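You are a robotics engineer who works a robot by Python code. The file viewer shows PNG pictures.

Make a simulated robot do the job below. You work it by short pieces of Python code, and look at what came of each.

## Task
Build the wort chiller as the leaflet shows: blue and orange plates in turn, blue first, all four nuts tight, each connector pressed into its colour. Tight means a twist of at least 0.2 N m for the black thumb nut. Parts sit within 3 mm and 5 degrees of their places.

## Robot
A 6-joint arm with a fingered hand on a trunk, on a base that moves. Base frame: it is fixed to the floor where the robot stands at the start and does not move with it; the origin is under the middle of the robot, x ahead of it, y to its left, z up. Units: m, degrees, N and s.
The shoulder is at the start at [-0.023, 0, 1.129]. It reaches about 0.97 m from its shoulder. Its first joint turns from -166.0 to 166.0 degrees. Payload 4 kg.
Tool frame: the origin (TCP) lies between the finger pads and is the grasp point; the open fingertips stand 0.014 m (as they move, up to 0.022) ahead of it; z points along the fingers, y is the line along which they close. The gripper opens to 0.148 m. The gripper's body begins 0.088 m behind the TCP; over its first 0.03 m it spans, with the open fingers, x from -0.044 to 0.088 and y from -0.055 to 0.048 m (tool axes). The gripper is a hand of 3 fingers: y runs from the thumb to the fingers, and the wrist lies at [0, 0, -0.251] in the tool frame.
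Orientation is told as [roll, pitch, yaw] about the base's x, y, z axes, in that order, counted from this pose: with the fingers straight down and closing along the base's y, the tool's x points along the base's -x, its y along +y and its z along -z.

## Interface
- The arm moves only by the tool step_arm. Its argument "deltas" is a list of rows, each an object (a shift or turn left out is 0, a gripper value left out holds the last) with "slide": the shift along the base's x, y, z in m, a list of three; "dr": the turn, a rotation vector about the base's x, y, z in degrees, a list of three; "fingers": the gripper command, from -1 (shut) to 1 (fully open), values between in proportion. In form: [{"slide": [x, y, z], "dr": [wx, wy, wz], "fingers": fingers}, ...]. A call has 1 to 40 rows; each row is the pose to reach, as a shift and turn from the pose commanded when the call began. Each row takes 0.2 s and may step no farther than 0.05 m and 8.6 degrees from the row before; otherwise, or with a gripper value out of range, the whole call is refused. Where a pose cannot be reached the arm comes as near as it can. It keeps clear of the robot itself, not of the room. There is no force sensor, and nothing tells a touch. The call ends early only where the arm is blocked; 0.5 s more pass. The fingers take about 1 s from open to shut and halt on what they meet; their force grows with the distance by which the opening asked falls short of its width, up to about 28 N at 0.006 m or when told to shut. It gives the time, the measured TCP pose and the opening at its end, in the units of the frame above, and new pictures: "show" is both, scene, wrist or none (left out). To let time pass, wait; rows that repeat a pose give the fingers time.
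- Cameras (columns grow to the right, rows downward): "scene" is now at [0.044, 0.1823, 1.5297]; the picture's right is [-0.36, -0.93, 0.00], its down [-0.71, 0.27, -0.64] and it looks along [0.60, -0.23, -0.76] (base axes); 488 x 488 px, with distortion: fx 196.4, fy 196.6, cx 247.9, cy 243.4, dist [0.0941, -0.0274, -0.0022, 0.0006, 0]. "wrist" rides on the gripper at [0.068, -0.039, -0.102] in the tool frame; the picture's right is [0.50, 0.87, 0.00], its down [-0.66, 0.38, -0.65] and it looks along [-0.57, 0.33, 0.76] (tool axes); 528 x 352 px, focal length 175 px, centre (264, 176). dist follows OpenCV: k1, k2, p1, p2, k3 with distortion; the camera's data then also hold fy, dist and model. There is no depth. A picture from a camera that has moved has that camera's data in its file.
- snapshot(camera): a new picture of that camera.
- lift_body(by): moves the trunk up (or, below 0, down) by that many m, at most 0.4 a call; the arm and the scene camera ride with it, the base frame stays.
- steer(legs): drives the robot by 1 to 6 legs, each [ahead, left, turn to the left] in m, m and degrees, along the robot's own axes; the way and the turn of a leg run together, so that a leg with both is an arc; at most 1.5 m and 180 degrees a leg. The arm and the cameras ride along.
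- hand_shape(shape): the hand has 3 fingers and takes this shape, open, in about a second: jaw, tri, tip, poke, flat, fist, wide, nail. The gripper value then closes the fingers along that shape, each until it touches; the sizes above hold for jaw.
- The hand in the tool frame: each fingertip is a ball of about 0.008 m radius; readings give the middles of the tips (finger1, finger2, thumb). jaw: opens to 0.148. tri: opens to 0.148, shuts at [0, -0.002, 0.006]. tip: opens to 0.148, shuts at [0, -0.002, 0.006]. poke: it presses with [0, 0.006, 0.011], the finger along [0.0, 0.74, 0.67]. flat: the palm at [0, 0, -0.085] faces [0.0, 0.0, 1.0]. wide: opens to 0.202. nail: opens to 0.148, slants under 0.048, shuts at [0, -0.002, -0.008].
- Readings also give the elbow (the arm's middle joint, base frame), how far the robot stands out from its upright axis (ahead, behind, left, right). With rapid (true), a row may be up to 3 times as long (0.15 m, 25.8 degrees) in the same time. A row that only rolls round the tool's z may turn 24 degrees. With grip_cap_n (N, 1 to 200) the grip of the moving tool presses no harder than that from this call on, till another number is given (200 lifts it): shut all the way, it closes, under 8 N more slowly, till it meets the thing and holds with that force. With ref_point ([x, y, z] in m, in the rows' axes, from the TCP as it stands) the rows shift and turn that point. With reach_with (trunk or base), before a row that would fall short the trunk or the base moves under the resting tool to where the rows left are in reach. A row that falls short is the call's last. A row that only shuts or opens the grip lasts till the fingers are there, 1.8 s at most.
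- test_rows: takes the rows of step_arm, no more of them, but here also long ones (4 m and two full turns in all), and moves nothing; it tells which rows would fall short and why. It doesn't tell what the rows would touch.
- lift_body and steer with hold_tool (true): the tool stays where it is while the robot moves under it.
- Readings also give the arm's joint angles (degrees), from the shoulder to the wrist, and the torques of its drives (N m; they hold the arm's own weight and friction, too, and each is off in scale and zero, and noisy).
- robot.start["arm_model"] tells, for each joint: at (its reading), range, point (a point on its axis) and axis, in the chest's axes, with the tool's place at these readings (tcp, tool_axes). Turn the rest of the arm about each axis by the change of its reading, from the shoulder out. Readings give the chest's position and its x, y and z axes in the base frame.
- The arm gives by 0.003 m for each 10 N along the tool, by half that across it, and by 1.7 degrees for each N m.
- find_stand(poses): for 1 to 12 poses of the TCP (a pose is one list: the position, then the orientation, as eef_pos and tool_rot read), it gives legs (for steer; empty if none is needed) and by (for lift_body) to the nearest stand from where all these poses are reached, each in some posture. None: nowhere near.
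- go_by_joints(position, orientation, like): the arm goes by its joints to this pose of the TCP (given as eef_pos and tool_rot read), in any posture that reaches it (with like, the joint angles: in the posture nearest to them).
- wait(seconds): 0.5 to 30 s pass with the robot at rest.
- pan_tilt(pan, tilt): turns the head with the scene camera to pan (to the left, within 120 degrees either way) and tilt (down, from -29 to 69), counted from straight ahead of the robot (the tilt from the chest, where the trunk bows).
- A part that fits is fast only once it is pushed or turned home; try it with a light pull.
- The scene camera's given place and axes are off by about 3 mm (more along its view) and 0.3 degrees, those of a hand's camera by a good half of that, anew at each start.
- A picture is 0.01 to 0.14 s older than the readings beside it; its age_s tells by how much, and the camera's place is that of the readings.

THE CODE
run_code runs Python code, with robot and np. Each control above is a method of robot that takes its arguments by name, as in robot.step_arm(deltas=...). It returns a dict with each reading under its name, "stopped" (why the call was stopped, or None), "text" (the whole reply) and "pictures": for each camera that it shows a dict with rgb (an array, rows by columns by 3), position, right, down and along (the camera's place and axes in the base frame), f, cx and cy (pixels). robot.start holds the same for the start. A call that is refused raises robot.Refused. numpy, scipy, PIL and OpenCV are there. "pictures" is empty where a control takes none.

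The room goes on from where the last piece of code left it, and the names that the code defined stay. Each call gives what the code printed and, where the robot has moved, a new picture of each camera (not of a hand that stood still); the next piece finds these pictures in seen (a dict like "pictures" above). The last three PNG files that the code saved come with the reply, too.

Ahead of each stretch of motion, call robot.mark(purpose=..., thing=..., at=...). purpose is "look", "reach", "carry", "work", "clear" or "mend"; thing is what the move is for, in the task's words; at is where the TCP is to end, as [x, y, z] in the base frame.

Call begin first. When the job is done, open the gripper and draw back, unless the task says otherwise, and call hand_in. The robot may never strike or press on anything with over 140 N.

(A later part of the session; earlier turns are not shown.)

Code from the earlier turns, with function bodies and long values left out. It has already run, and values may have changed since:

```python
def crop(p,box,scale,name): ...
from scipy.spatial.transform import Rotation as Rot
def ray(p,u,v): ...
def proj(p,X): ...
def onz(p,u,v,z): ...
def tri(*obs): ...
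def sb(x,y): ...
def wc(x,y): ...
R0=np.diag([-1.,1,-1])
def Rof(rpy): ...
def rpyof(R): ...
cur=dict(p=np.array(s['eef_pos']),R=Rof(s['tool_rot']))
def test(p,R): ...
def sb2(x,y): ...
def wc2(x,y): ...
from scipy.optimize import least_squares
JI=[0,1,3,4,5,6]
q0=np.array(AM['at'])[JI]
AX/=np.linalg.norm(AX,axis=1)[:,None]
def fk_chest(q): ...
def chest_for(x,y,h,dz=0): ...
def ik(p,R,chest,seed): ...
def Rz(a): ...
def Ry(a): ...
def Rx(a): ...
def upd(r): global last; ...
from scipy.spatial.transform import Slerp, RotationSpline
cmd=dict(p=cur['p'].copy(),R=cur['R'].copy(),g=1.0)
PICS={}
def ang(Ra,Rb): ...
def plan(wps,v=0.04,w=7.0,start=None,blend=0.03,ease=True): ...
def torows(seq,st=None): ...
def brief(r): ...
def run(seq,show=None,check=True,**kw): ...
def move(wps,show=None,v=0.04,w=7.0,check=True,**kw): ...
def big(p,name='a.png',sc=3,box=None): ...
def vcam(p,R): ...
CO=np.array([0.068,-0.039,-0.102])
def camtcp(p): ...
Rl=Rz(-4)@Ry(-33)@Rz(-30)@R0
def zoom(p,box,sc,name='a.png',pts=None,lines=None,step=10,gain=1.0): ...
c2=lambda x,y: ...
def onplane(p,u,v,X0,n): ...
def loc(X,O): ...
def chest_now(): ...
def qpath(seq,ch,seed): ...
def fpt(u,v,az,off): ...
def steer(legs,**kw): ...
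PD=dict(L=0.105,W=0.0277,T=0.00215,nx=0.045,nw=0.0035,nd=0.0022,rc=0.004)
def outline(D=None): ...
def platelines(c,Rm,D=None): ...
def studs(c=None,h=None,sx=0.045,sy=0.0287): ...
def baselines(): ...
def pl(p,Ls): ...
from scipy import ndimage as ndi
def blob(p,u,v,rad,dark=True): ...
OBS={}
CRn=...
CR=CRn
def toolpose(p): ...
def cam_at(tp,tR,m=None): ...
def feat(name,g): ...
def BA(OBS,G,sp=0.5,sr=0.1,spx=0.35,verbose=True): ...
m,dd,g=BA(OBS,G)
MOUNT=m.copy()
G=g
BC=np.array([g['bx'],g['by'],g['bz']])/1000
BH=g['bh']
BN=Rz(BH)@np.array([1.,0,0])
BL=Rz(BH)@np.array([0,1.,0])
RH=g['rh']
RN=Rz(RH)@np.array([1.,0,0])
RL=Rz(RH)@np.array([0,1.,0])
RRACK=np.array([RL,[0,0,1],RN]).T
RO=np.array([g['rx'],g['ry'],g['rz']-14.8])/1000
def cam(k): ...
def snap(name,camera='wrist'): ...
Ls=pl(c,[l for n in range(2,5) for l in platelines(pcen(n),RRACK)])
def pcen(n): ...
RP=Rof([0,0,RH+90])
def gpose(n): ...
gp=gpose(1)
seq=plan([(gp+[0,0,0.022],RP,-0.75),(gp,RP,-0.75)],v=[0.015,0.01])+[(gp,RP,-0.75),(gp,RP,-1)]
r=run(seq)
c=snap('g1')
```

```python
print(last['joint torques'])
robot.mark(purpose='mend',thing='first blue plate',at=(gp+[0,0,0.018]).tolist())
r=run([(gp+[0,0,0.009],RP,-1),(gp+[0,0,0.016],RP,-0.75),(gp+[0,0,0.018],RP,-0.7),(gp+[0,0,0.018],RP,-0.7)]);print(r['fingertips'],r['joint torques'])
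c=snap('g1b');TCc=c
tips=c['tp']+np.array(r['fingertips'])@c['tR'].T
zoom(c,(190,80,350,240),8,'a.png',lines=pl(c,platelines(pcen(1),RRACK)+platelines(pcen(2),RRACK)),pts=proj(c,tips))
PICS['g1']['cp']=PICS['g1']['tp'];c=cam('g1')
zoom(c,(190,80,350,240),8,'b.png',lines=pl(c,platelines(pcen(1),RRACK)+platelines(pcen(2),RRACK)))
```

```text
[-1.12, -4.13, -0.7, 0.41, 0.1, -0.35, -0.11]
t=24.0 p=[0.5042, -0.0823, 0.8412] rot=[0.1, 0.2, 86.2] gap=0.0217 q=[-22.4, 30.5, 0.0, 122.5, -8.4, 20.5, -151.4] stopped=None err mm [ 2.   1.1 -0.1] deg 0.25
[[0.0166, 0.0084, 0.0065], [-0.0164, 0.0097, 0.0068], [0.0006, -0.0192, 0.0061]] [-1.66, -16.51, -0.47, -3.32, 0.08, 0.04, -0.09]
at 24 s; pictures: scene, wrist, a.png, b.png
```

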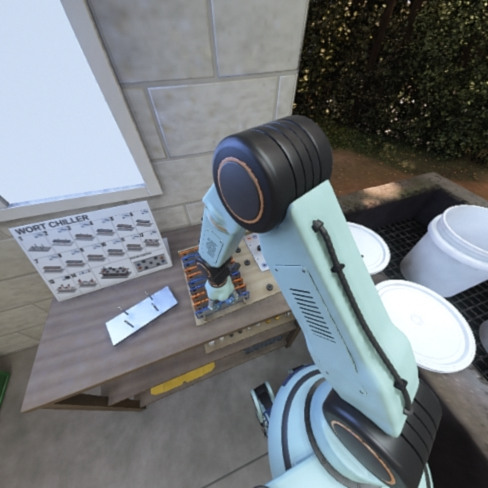

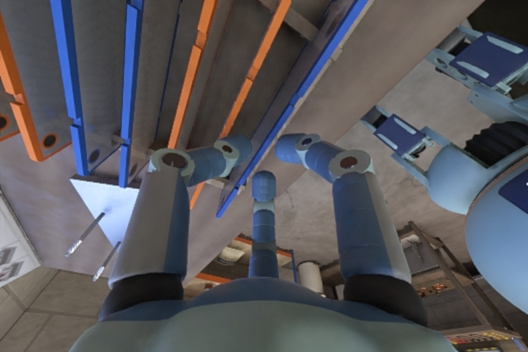

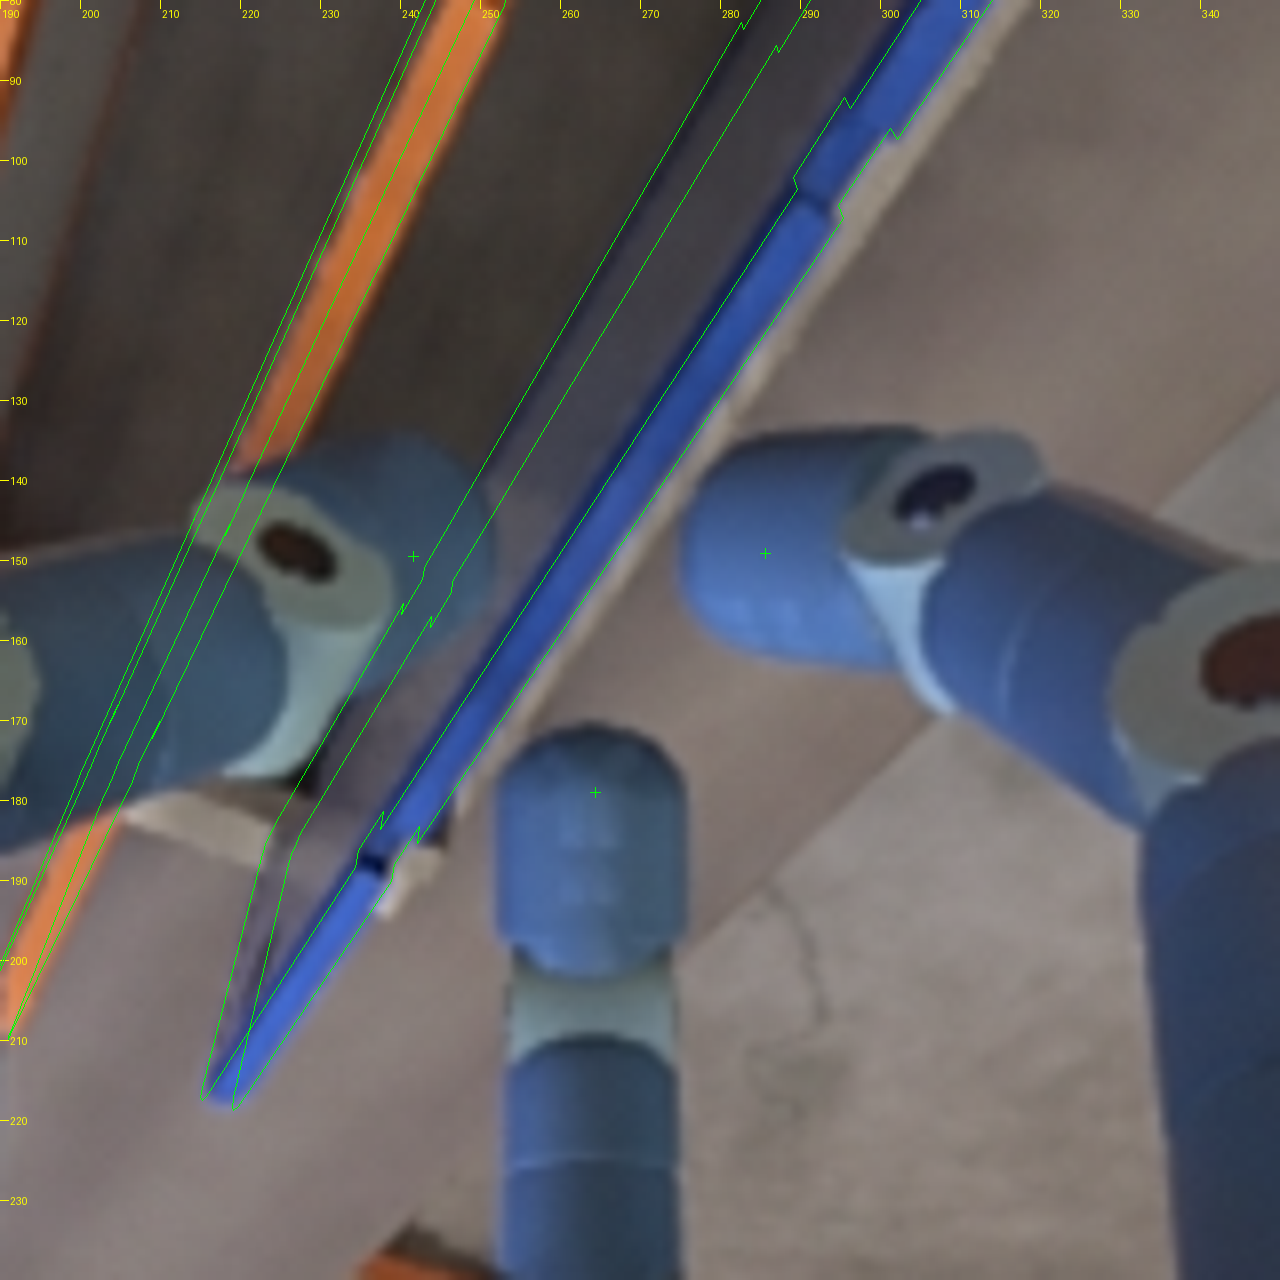

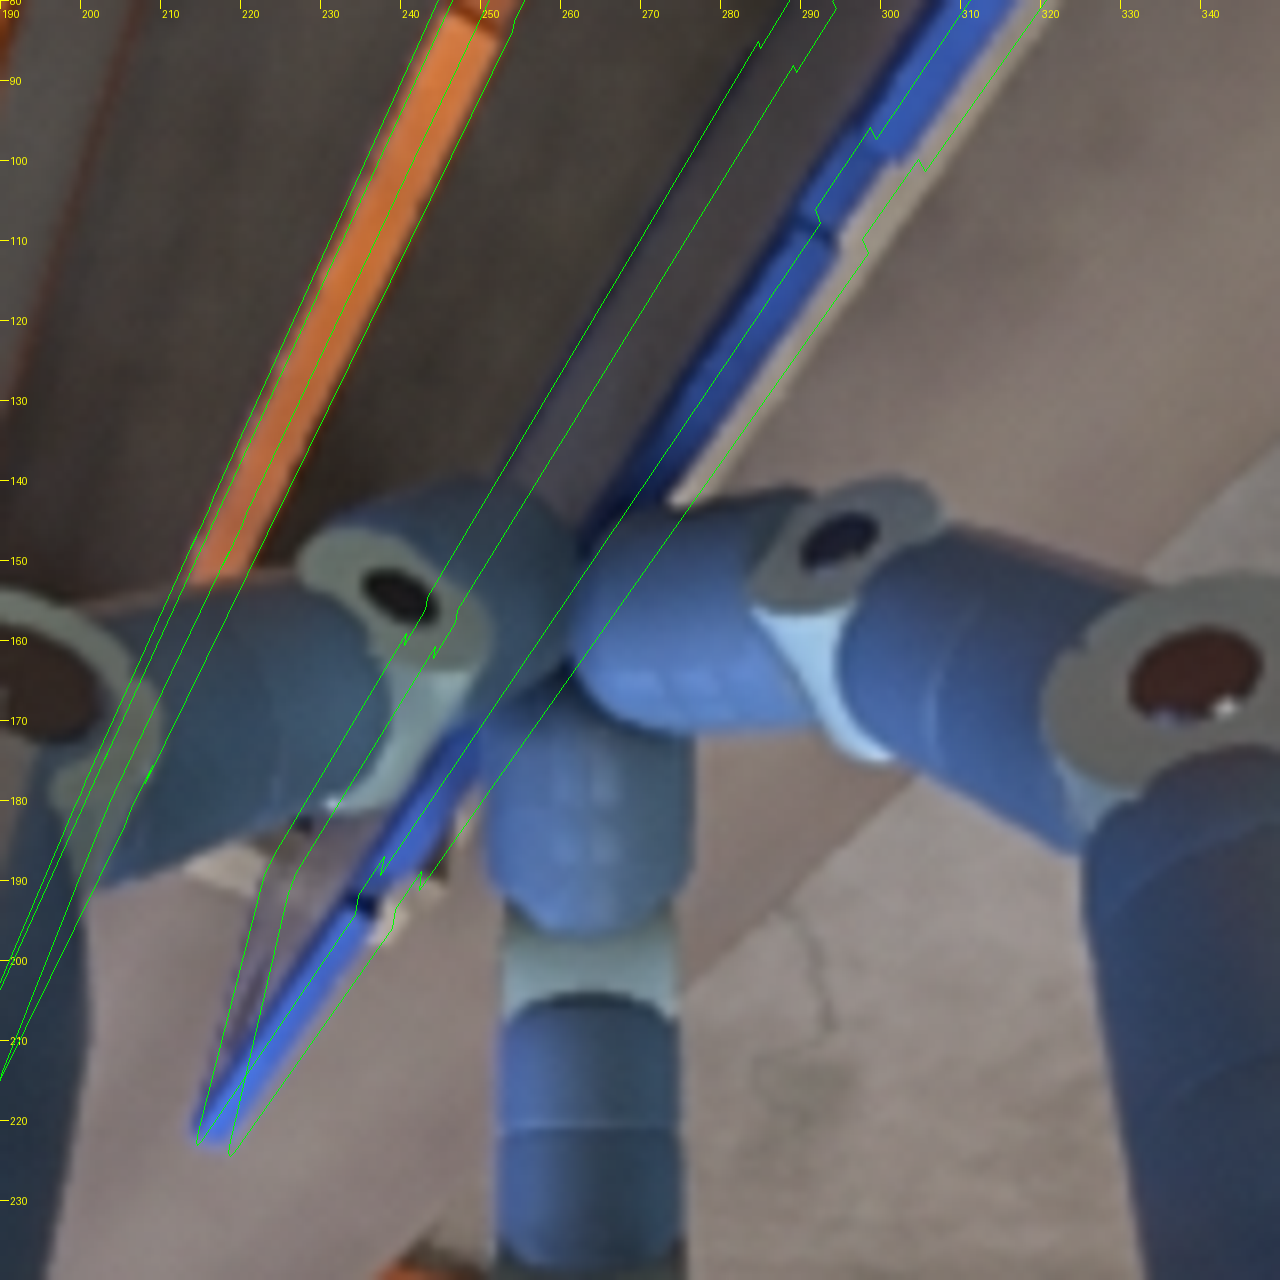

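```python
print(last['robot x, y, heading'],last['chest position'],camtcp(PICS['g1b'])[0])
cmd['p']=cmd['p']+[0.0018,0.0011,0]
def gpose(n): return pcen(n)-RN*0.0045+[0,0,0.028-0.008+0.006]
gp=gpose(1);GO=-0.68
robot.mark(purpose='reach',thing='first blue plate',at=gp.tolist())
r=run([(gp+[0,0,0.016],RP,-0.65),(gp+[0,0,0.009],RP,GO),(gp+[0,0,0.003],RP,GO),(gp,RP,GO)]);print(r['fingertips'],r['joint torques'])
c=snap('g1c');print(camtcp(PICS['g1c'])[0])
zoom(c,(190,80,350,240),8,'a.png',lines=pl(c,platelines(pcen(1),RRACK)+platelines(pcen(2),RRACK)))
```

```text
[0.1351, -0.2064, -5.3] [0.0805, -0.2028, 1.1325] [ 0.5033 -0.0826  0.8418]
t=25.7 p=[0.5002, -0.0842, 0.8232] rot=[0.1, 0.2, 86.2] gap=0.024 q=[-22.2, 32.9, 0.0, 122.9, -9.6, 17.8, -150.3] stopped=None err mm [-1.1 -0.8 -0.1] deg 0.25
[[0.0168, 0.0103, 0.0058], [-0.018, 0.0099, 0.0061], [-0.0006, -0.02, 0.0052]] [-1.4, -16.65, -0.76, -2.64, 0.14, -0.05, -0.07]
[ 0.5002 -0.0832  0.8239]
at 26 s; pictures: scene, wrist, a.png
```

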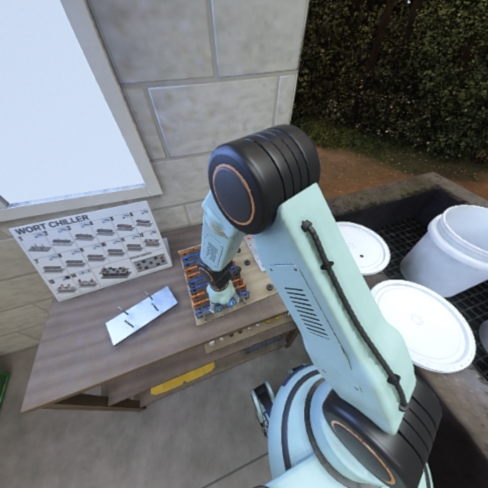

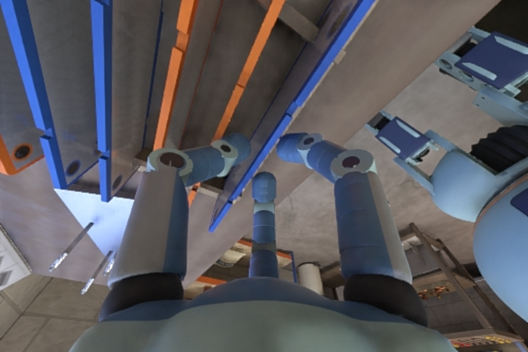

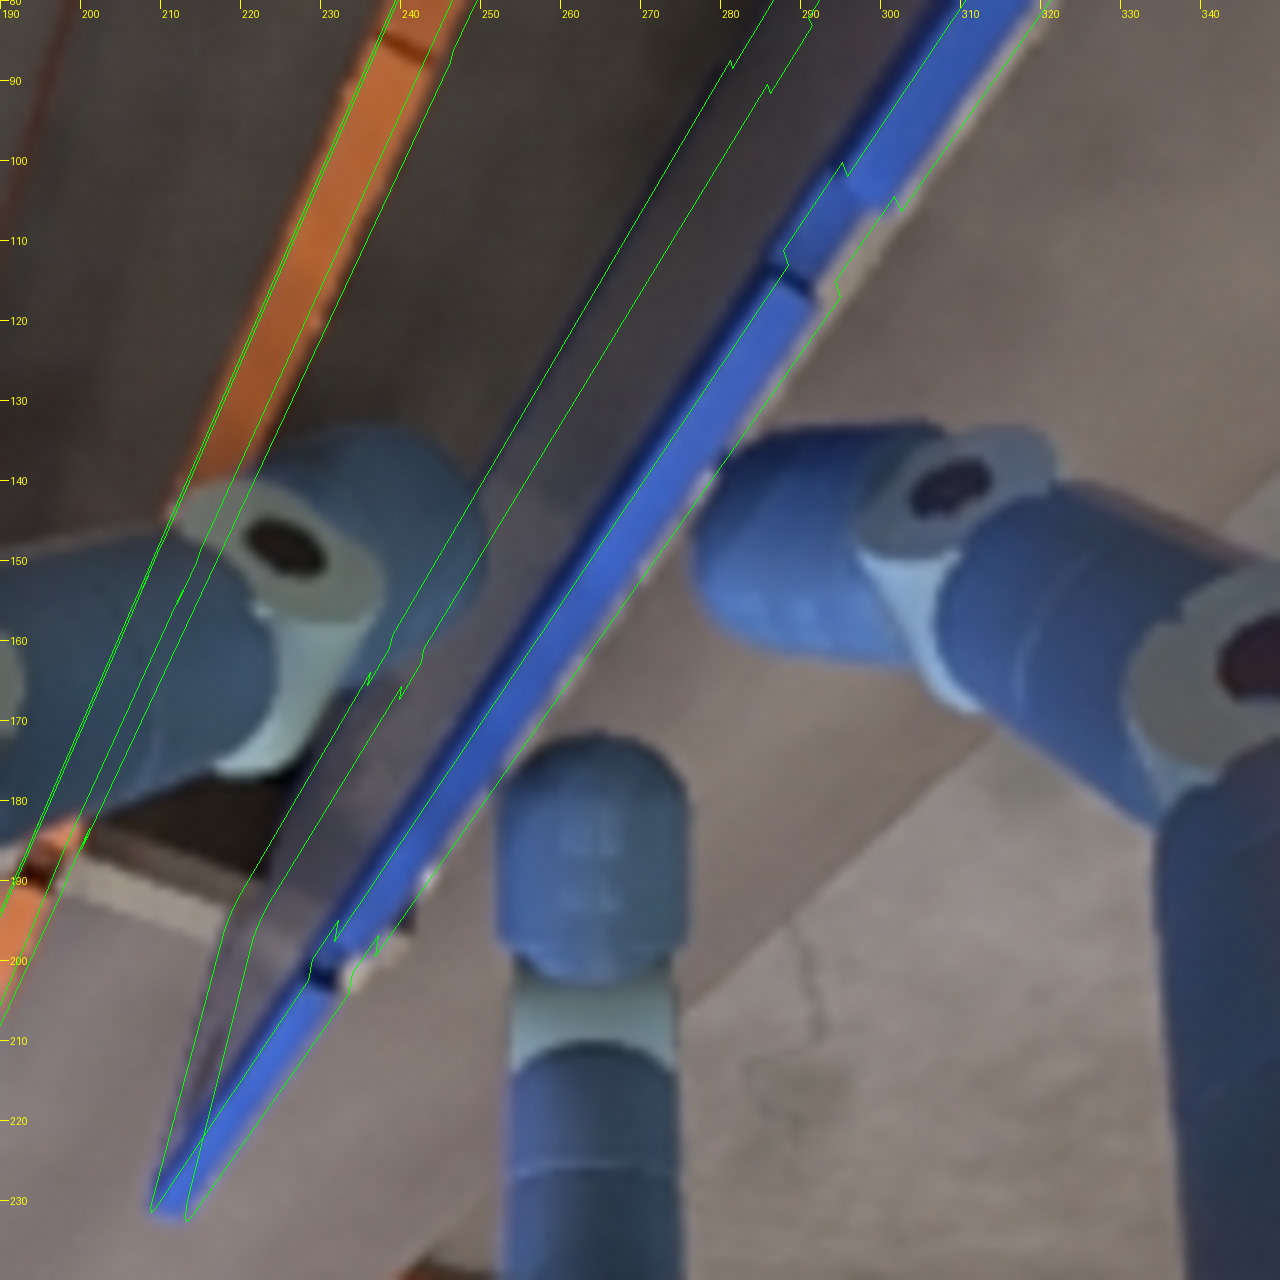

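```python
gq=gp+RN*0.0012
r=run([(gq,RP,GO),(gq,RP,-1)]);print(r['fingertips'],r['joint torques'])
c=snap('g1d')
zoom(c,(190,80,350,240),8,'a.png',lines=pl(c,platelines(pcen(1),RRACK)+platelines(pcen(2),RRACK)))
tp=np.array(r['fingertips'])
if abs(cur['p'][2]-gp[2])<0.003 and tp[0,1]-tp[2,1]>0.016:
    robot.mark(purpose='carry',thing='first blue plate',at=(gq+[0,0,0.075]).tolist())
    r=move([(gq+[0,0,0.03],RP),(gq+[0,0,0.075],RP)],v=[0.012,0.03]);print(r['fingertips'],r['joint torques'])
    c=snap('h1');zoom(c,(160,0,420,260),5,'b.png')
```

```text
t=27.2 p=[0.5027, -0.0839, 0.824] rot=[0.1, 0.2, 86.2] gap=0.0051 q=[-22.3, 32.9, 0.0, 122.6, -9.5, 18.0, -150.4] stopped=None err mm [ 0.2 -0.4  0.7] deg 0.25
[[0.0106, 0.0062, 0.0058], [-0.0063, 0.0044, 0.0064], [0.0002, -0.0129, 0.0057]] [-1.38, -16.57, -0.58, -2.92, 0.07, 0.03, -0.09]
t=28.7 p=[0.5008, -0.0843, 0.899] rot=[0.1, 0.2, 86.2] gap=0.0047 q=[-22.7, 22.2, 0.0, 123.3, -6.4, 27.9, -153.3] stopped=None err mm [-1.7 -0.8  0.7] deg 0.25
[[0.0051, 0.004, 0.0042], [-0.0047, 0.0039, 0.0053], [-0.0001, -0.01, 0.0048]] [-1.78, -15.62, -0.63, -4.44, 0.13, 0.15, -0.08]
at 29 s; pictures: scene, wrist, a.png, b.png
```

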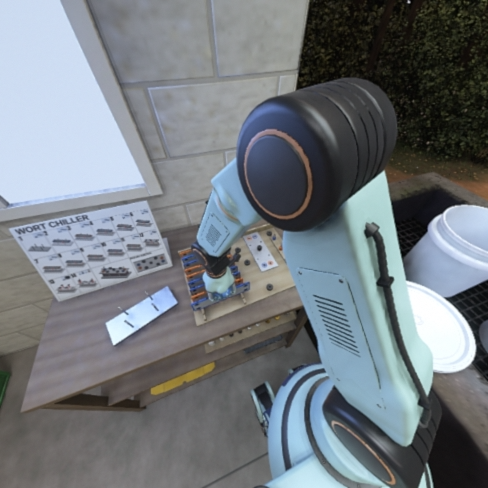

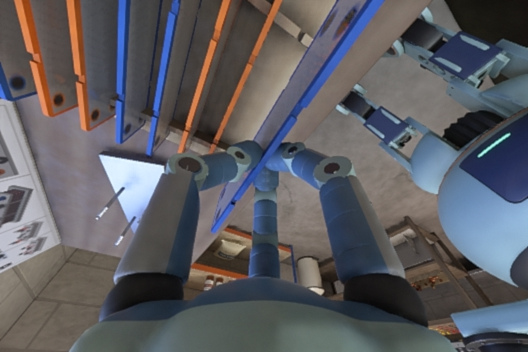

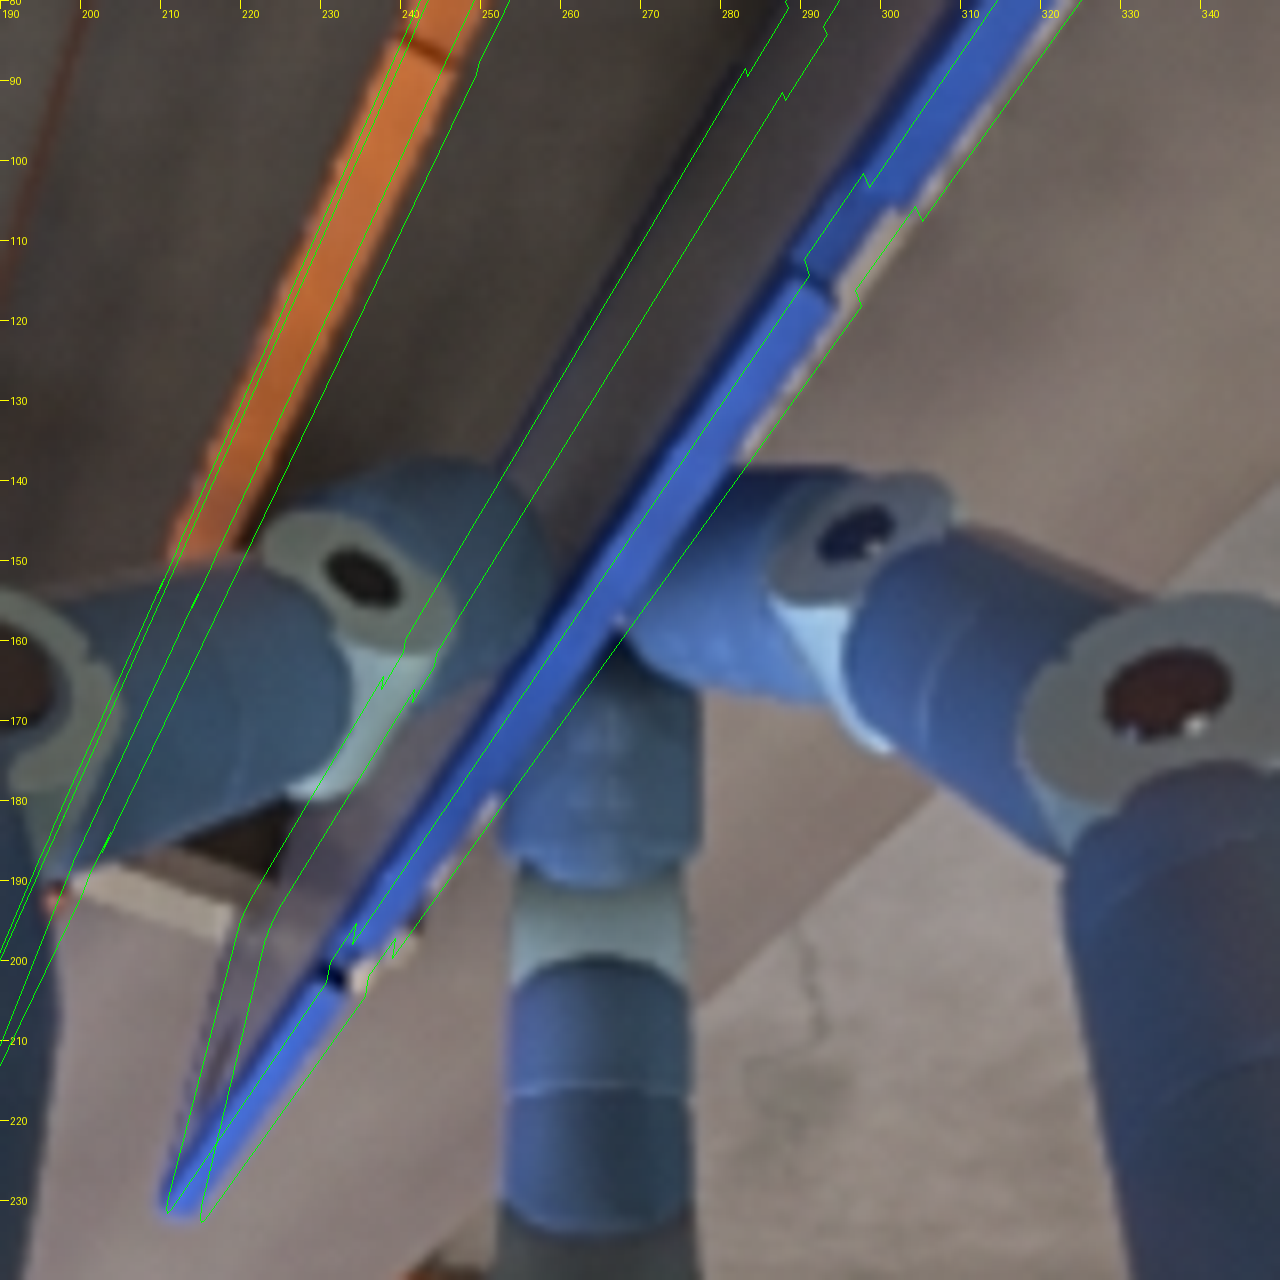

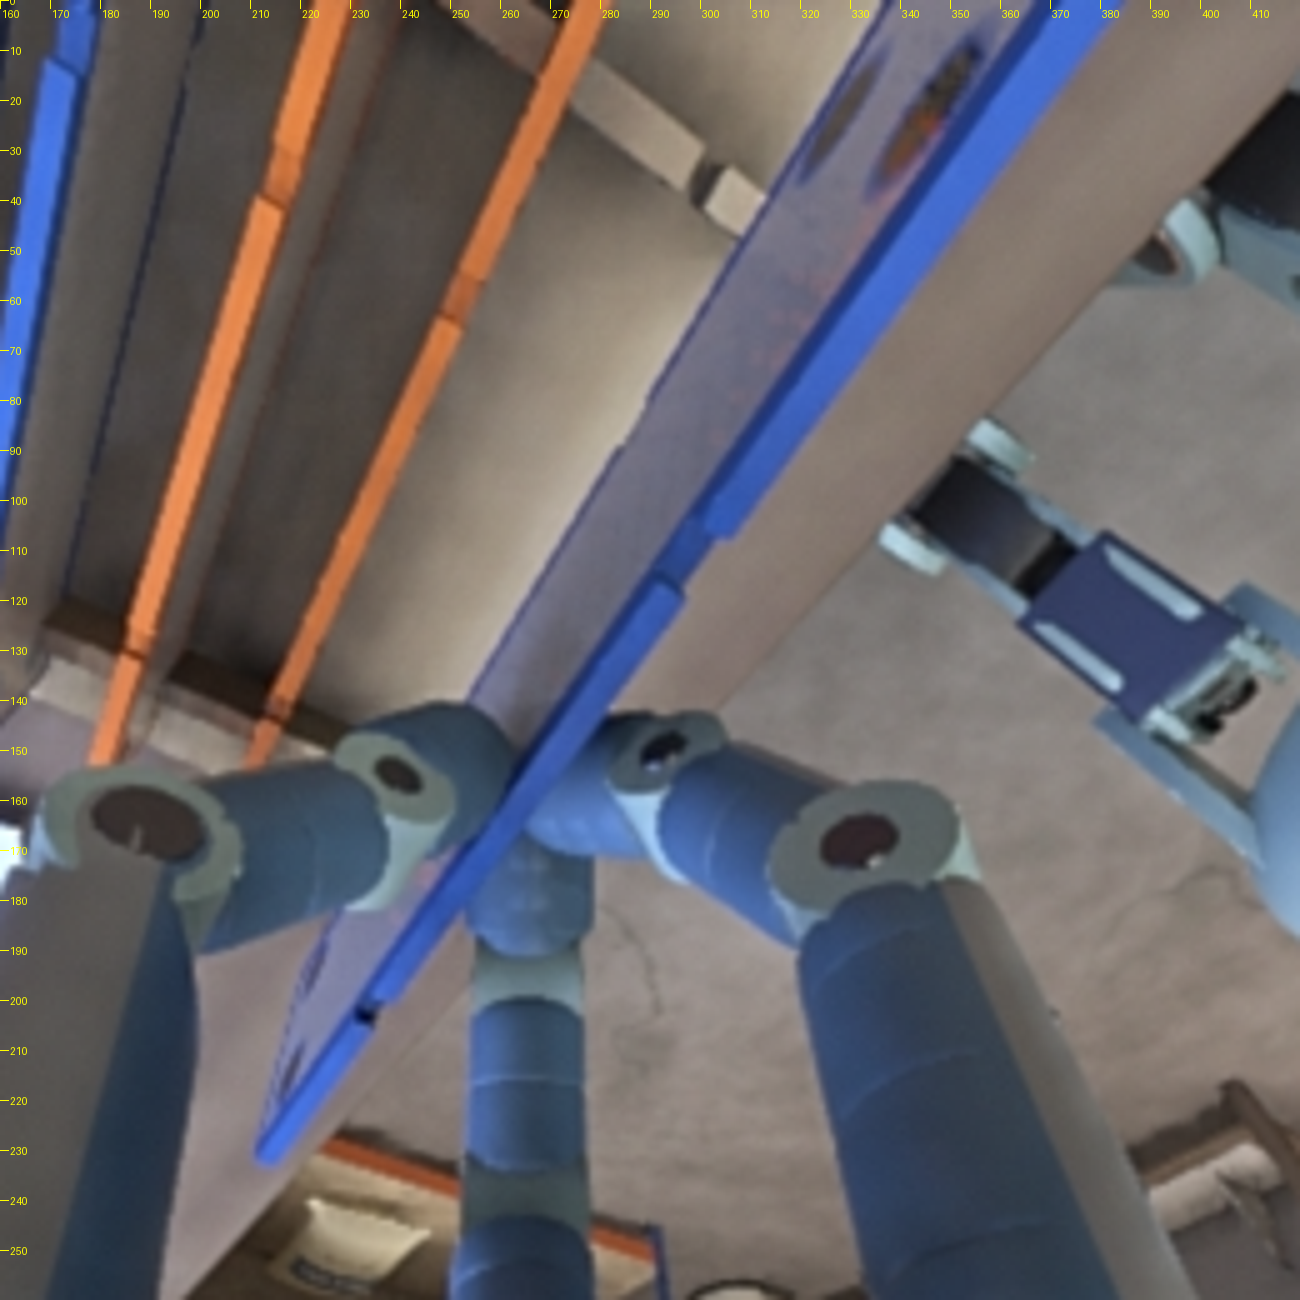

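```python
# in-hand pose: plate axes (a along, b across toward far edge, c toward thumb side) in tool frame
RIH0=np.array([[1,0,0],[0,0,1],[0,-1,0]],float).T
def ih(x): return np.array(x[:3])/1000,Rot.from_rotvec(x[3:6],degrees=True).as_matrix()@RIH0
IH0=np.array([0,-3.3,26,0,0,0.])
TC=cam_at(np.zeros(3),np.eye(3))
def showih(k,x,names=('a.png','b.png')):
    T=dict(TC);T['rgb']=PICS[k]['rgb'];cc,Rm=ih(x);Ls=pl(T,platelines(cc,Rm))
    zoom(T,(265,0,395,135),10,names[0],lines=Ls);zoom(T,(200,150,270,245),13,names[1],lines=Ls)
showih('h1',IH0)
```

```text
at 29 s; pictures: a.png, b.png
```

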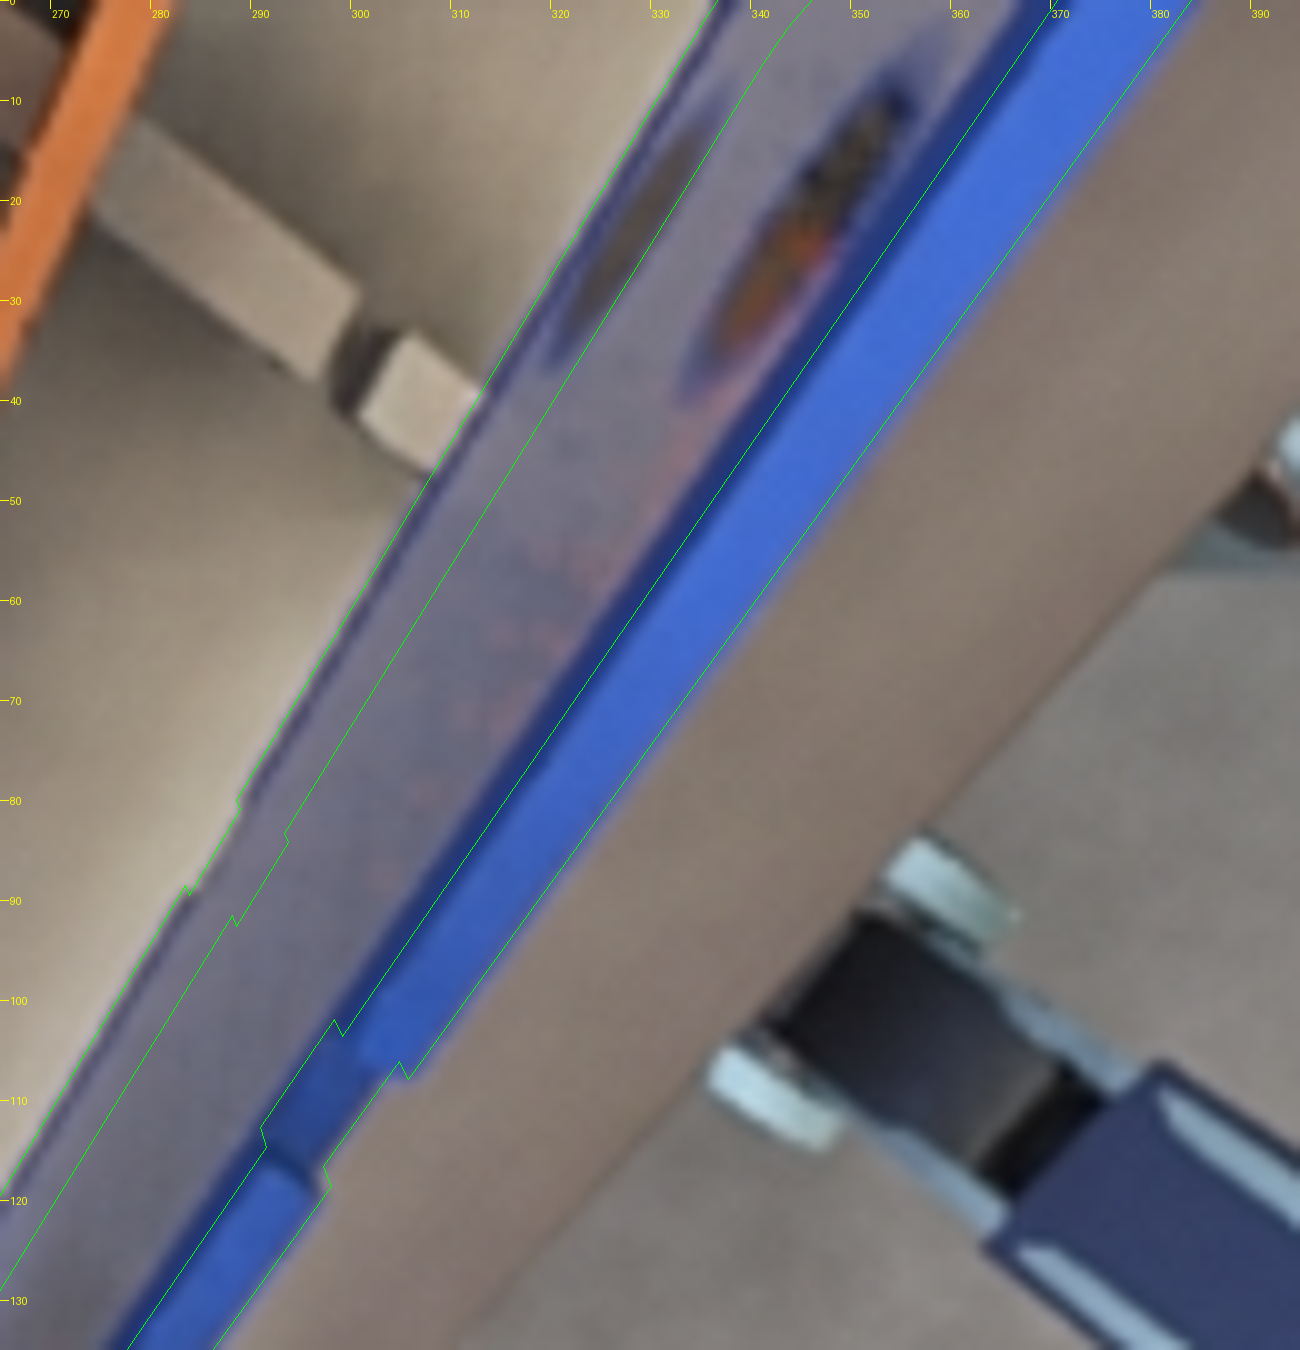

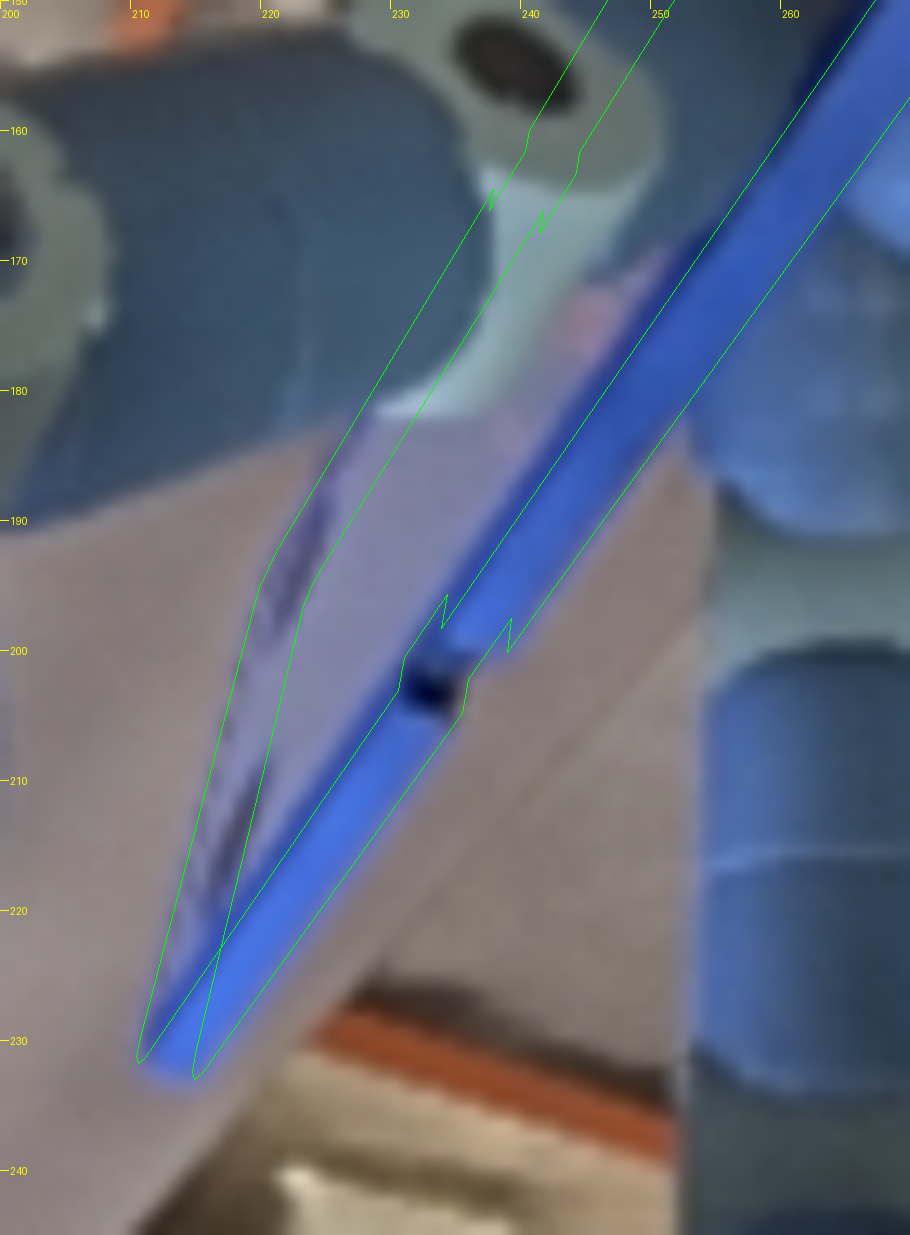

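```python
PD.update(T=0.00215)
def samp(img,uv): return ndi.map_coordinates(img,[uv[...,1]-0.5,uv[...,0]-0.5],order=3,mode='nearest')
def fit_ih(k,x0,col,verbose=True):
    rgb=PICS[k]['rgb'].astype(float);Y=rgb@np.array([.299,.587,.114]);C=(rgb[...,2]-rgb[...,0])*(1 if col=='b' else -1)
    W,T,nx,nw=PD['W'],PD['T'],PD['nx'],PD['nw']
    F=[]
    xs=np.r_[np.linspace(.053,.083,8),np.linspace(.02,.038,5),np.linspace(-.038,-.026,3),np.linspace(-.096,-.054,7)]
    for a in xs:
        F.append(('top',[a,-W,T],[1,0,0],[0,0,-1],Y,'rise'));F.append(('bot',[a,-W,-T],[1,0,0],[0,0,1],C,'rise'))
    for a in np.r_[np.linspace(.055,.09,8),np.linspace(.016,.038,6)]: F.append(('far',[a,W-0.002,T],[1,0,0],[0,1,0],Y,'valley'))
    for a in (nx-nw,-nx-nw):
        for c_ in(-0.0008,0,0.0008):F.append(('notch',[a,-W,c_],[0,0,1],[-1,0,0],Y,'rise'))
    x=np.array(x0,float)
    for it,rng in enumerate((4,2.5,1.5)):
        cc,Rm=ih(x);M=[]
        for nm,P,tg,nd,img,kind in F:
            P=np.array(P);u=proj(TC,np.array([cc+Rm@P,cc+Rm@(P+np.array(tg)*1e-4),cc+Rm@(P+np.array(nd)*1e-4)]))
            t=u[1]-u[0];t/=np.linalg.norm(t);n=np.array([-t[1],t[0]])
            if n@(u[2]-u[0])<0:n=-n
            ss=np.arange(-rng-.5,rng+.51,0.1);of=np.array([-1,0,1])*(0.3 if nm=='notch' else 1.2)
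            pr=samp(img,u[0]+ss[:,None,None]*n+of[None,:,None]*t).mean(1)
            sc=(pr[10:]-pr[:-10]) if kind=='rise' else (pr[10:]+pr[:-10]-2*pr[5:-5])
            i=np.argmax(sc)
            if 0<i<len(sc)-1 and sc[i]>(6 if kind=='rise' else 2):M.append((nm,P,u[0]+ss[5+i]*n,n))
        Ps=np.array([m_[1] for m_ in M]);U=np.array([m_[2] for m_ in M]);N=np.array([m_[3] for m_ in M]);wt=np.array([dict(top=1/.3,bot=1/.8,far=1/.3,notch=1/.2)[m_[0]] for m_ in M])
        def f(x):
            cc,Rm=ih(x);return np.r_[((proj(TC,cc+Ps@Rm.T)-U)*N).sum(1)*wt,(x-IH0)/np.array([3,1.5,1.5,4,3,3])]
        r=least_squares(f,x,loss='soft_l1');x=r.x
    if verbose:
        res=r.fun[:-6]/wt;print('in hand',x.round(2),{nm:(sum(m_[0]==nm for m_ in M),round(float(np.mean([e for e,m_ in zip(res,M) if m_[0]==nm] or [0])),2),round(float(np.std([e for e,m_ in zip(res,M) if m_[0]==nm] or [0])),2)) for nm in('top','bot','far','notch')})
    return x
xi=fit_ih('h1',IH0,'b');xg=fit_ih('g1c',IH0,'b');showih('h1',xi)
TILT=25
def plate_goal(zs,gap=0.001,fwd=0.0,tilt=TILT,side=0.0):
    """plate pose: far lower edge gap above stack top zs; far notch floor (upper corner) fwd from touching the far studs"""
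    t=np.radians(tilt);b=BN*np.cos(t)-np.array([0,0,np.sin(t)]);c=BN*np.sin(t)+np.array([0,0,np.cos(t)]);a=np.cross(b,c)
    Rm=np.array([a,b,c]).T;W,T=PD['W'],PD['T']
    h=(0.0291-0.0027)+fwd-((W-PD['nd'])*np.cos(t)+T*np.sin(t))
    return BC*[1,1,0]+BN*h+BL*side+[0,0,zs+gap+W*np.sin(t)+T*np.cos(t)],Rm
def tool_for(pc,Rm,x):
    cc,Ri=ih(x);R=Rm@Ri.T;return pc-R@cc,R
pp,Rq=tool_for(*plate_goal(BC[2]),xi);print(pp,rpyof(Rq))
qn=np.array(last['joint angles'])[JI]
qe,e=ik(pp+[0,0,0.085],Rq,chest_now(),[-54,62,108,-141,64,-9]);print(qn,qe,e,ik(pp,Rq,chest_now(),qe))
def fk(q):
    cp,cR=chest_now();a,b,pts=fk_chest(q);return cp+cR@a,cR@b,cp+pts@cR.T
for t in np.linspace(0,1,9):
    a,b,pts=fk(qn+(qe-qn)*t);print(a.round(3),b[:,2].round(2),b[:,0].round(2))
```

```text
in hand [-0.19 -3.34 25.08  0.09  0.57 -0.13] {'top': (23, 0.02, 0.11), 'bot': (23, 0.05, 0.12), 'far': (14, 0.0, 0.05), 'notch': (6, -0.02, 0.15)}
in hand [ 5.16 -5.11 27.92  4.07 -6.34  4.02] {'top': (17, -0.05, 0.58), 'bot': (9, -0.27, 0.63), 'far': (9, -0.02, 0.65), 'notch': (5, 0.16, 0.6)}
[0.6068 0.1899 0.796 ] [-64.914   -0.3597 102.8801]
[ -22.7   22.2  123.3   -6.4   27.9 -153.3] [ -54.8821   50.2347  112.6798 -137.479    58.8344  -14.0964] 3.885780586188048e-13 (array([ -53.7566,   62.7146,  105.774 , -140.7258,   62.8678,   -9.6782]), np.float64(1.3877787807814457e-12))
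[ 0.501 -0.086  0.898] [-0. -0. -1.] [-0.07 -1.    0.  ]
[ 0.496 -0.095  0.882] [-0.01 -0.16 -0.99] [-0.05 -0.99  0.16]
[ 0.505 -0.102  0.872] [ 0.05 -0.31 -0.95] [-0.04 -0.95  0.31]
[ 0.529 -0.1    0.868] [ 0.18 -0.42 -0.89] [-0.05 -0.9   0.42]
[ 0.561 -0.081  0.868] [ 0.36 -0.47 -0.81] [-0.07 -0.88  0.47]
[ 0.593 -0.041  0.87 ] [ 0.56 -0.42 -0.71] [-0.09 -0.89  0.45]
[0.618 0.02  0.875] [ 0.74 -0.28 -0.62] [-0.06 -0.93  0.36]
[0.625 0.1   0.878] [ 0.85 -0.06 -0.52] [ 0.05 -0.98  0.2 ]
[0.607 0.19  0.881] [ 0.88  0.2  -0.42] [ 0.22 -0.97 -0.01]
at 29 s; pictures: a.png, b.png
```

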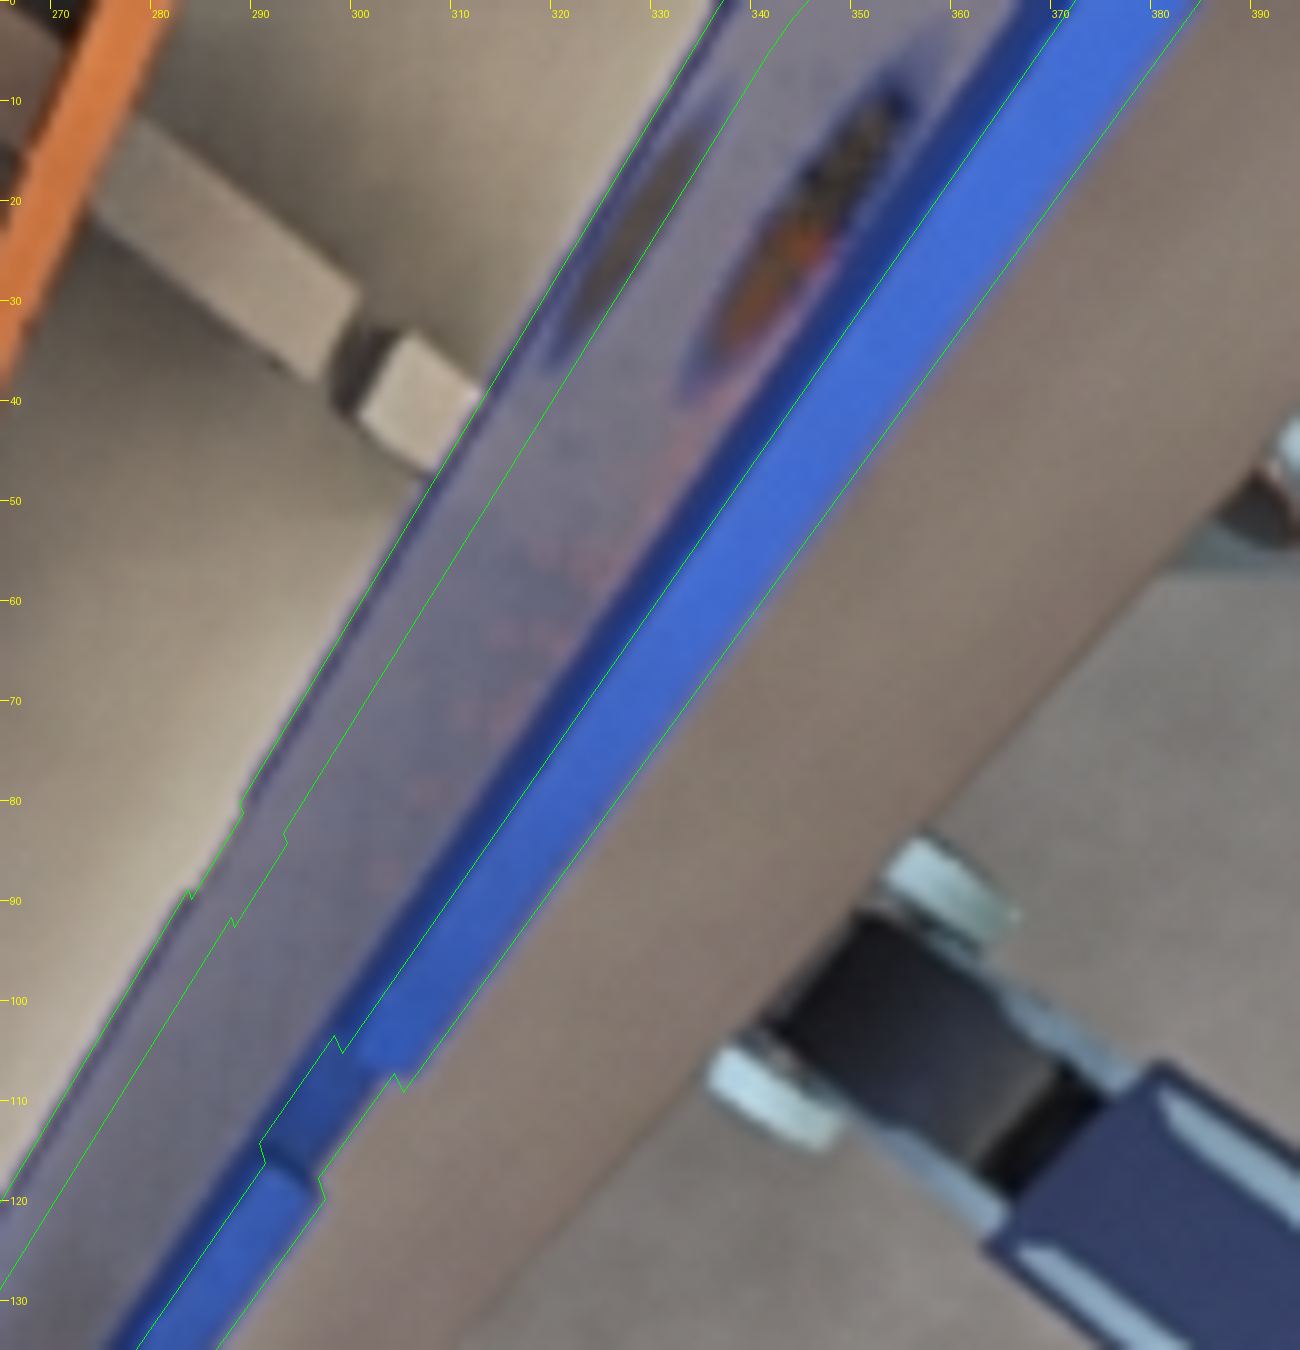

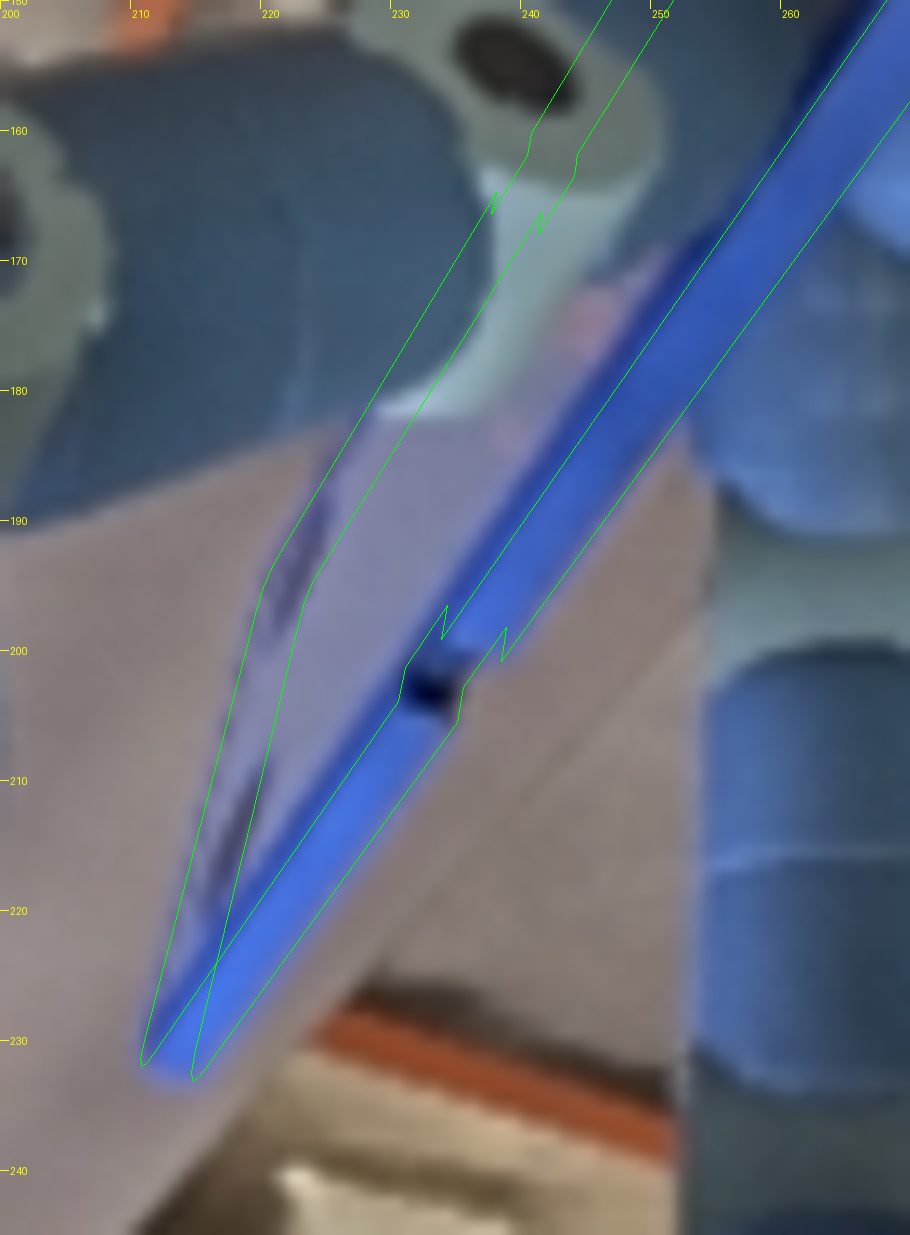

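```python
PD.update(nw=0.0039)
xi=fit_ih('h1',IH0,'b')
def fastik(p,R,ch,q):
    cp,cR=ch;pl_=cR.T@(np.array(p)-cp);Rl_=cR.T@R;q=np.array(q,float)
    for it in range(30):
        a,b,pts=fk_chest(q);e=np.r_[pl_-a,Rot.from_matrix(Rl_@b.T).as_rotvec()]
        if np.abs(e).max()<1e-5:break
        J=np.zeros((6,6));Rr=np.eye(3)
        for i in range(6):
            ax=Rr@AX[i];J[:3,i]=np.cross(ax,a-pts[i]);J[3:,i]=ax;Rr=Rr@Rot.from_rotvec(AX[i]*np.radians(q[i]-q0[i])).as_matrix()
        dq=np.linalg.solve(J.T@J+1e-6*np.eye(6),J.T@e);mx=np.abs(dq).max()
        q+=np.degrees(dq*(min(1,0.3/mx)))
    return q,np.abs(e).max()
def timed(dense,q,v=0.045,w=8.0,jm=18,g0=None):
    """dense list of (p,R,g,vmax) -> rows with limits on tool and joint speed, eased at both ends"""
    ch=chest_now();Q=[]
    for d in dense: q,e=fastik(d[0],d[1],ch,q);Q.append(q)
    Q=np.array(Q);T=[0]
    for i in range(1,len(dense)):
        vv=dense[i][3] if len(dense[i])>3 else v
        T.append(T[-1]+max(np.linalg.norm(dense[i][0]-dense[i-1][0])/vv,ang(dense[i][1],dense[i-1][1])/w,np.abs(Q[i]-Q[i-1]).max()/jm,1e-4))
    T=np.array(T);n=int(np.ceil(T[-1]+1));wts=np.ones(n);wts[0]=.55;wts[-1]=.45;ts=np.minimum(np.cumsum(wts)/wts.sum()*T[-1],T[-1])
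    P=np.array([d[0] for d in dense]);sl=Slerp(T,Rot.from_matrix(np.array([d[1] for d in dense])));Gs=[d[2] for d in dense]
    return [(np.array([np.interp(t,T,P[:,k]) for k in range(3)]),sl(t).as_matrix(),float(np.interp(t,T,Gs))) for t in ts],Q
def sm(t):t=np.clip(t,0,1);return t*t*(3-2*t)
def swing(pa,Ra,pb,Rb,ga,gb,side=-12,hump=0.03,N=40):
    """a over the rack, b over the studs"""
    sl=Slerp([0,1],Rot.from_matrix([Ra,Rb]));out=[]
    for t in np.linspace(0,1,N+1):
        bump=np.sin(np.pi*t)
        out.append((pa+(pb-pa)*t+[0,0,hump*bump],Rx(side*bump)@sl(t).as_matrix(),ga+(gb-ga)*t))
    return out
pc,Rm=plate_goal(BC[2],fwd=-0.0028);pp,Rq=tool_for(pc,Rm,xi)
pb=pp+[0,0,0.0669+0.007]
for side in (0,-8,-14):
    D=swing(cmd['p'],cmd['R'],pb,Rq,-1,-1,side=side)
    seq,Q=timed(D,qn)
    cc,Ri=ih(xi);low=[min((d[0]+d[1]@(cc+Ri@np.array([a,b,0])))[2] for a in(-.105,.105) for b in(-.028,.028)) for d in D]
    print(side,len(seq),Q[:,4].min().round(1),Q[-1].round(0),np.array(low[::4]).round(3))
print(robot.test_rows(deltas=torows(seq))['text'])
```

```text
in hand [ 0.12 -3.35 25.03  0.07  0.58 -0.14] {'top': (23, 0.01, 0.09), 'bot': (23, 0.05, 0.12), 'far': (14, 0.0, 0.07), 'notch': (6, -0.02, 0.15)}
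0 12 13.8 [ -55.   52.  112. -138.   60.  -13.] [0.844 0.852 0.857 0.862 0.866 0.867 0.867 0.865 0.861 0.856 0.85 ]
-8 11 21.7 [ -55.   52.  112. -138.   60.  -13.] [0.844 0.848 0.853 0.856 0.859 0.86  0.86  0.859 0.857 0.854 0.85 ]
-14 11 25.4 [ -55.   52.  112. -138.   60.  -13.] [0.844 0.845 0.847 0.848 0.849 0.85  0.85  0.85  0.85  0.85  0.85 ]
every row is in reach
fingertips at the last pose, as now bent (base frame): [[0.607, 0.184, 0.865], [0.605, 0.194, 0.864], [0.612, 0.191, 0.877]]
at 29 s; pictures: scene, wrist
```

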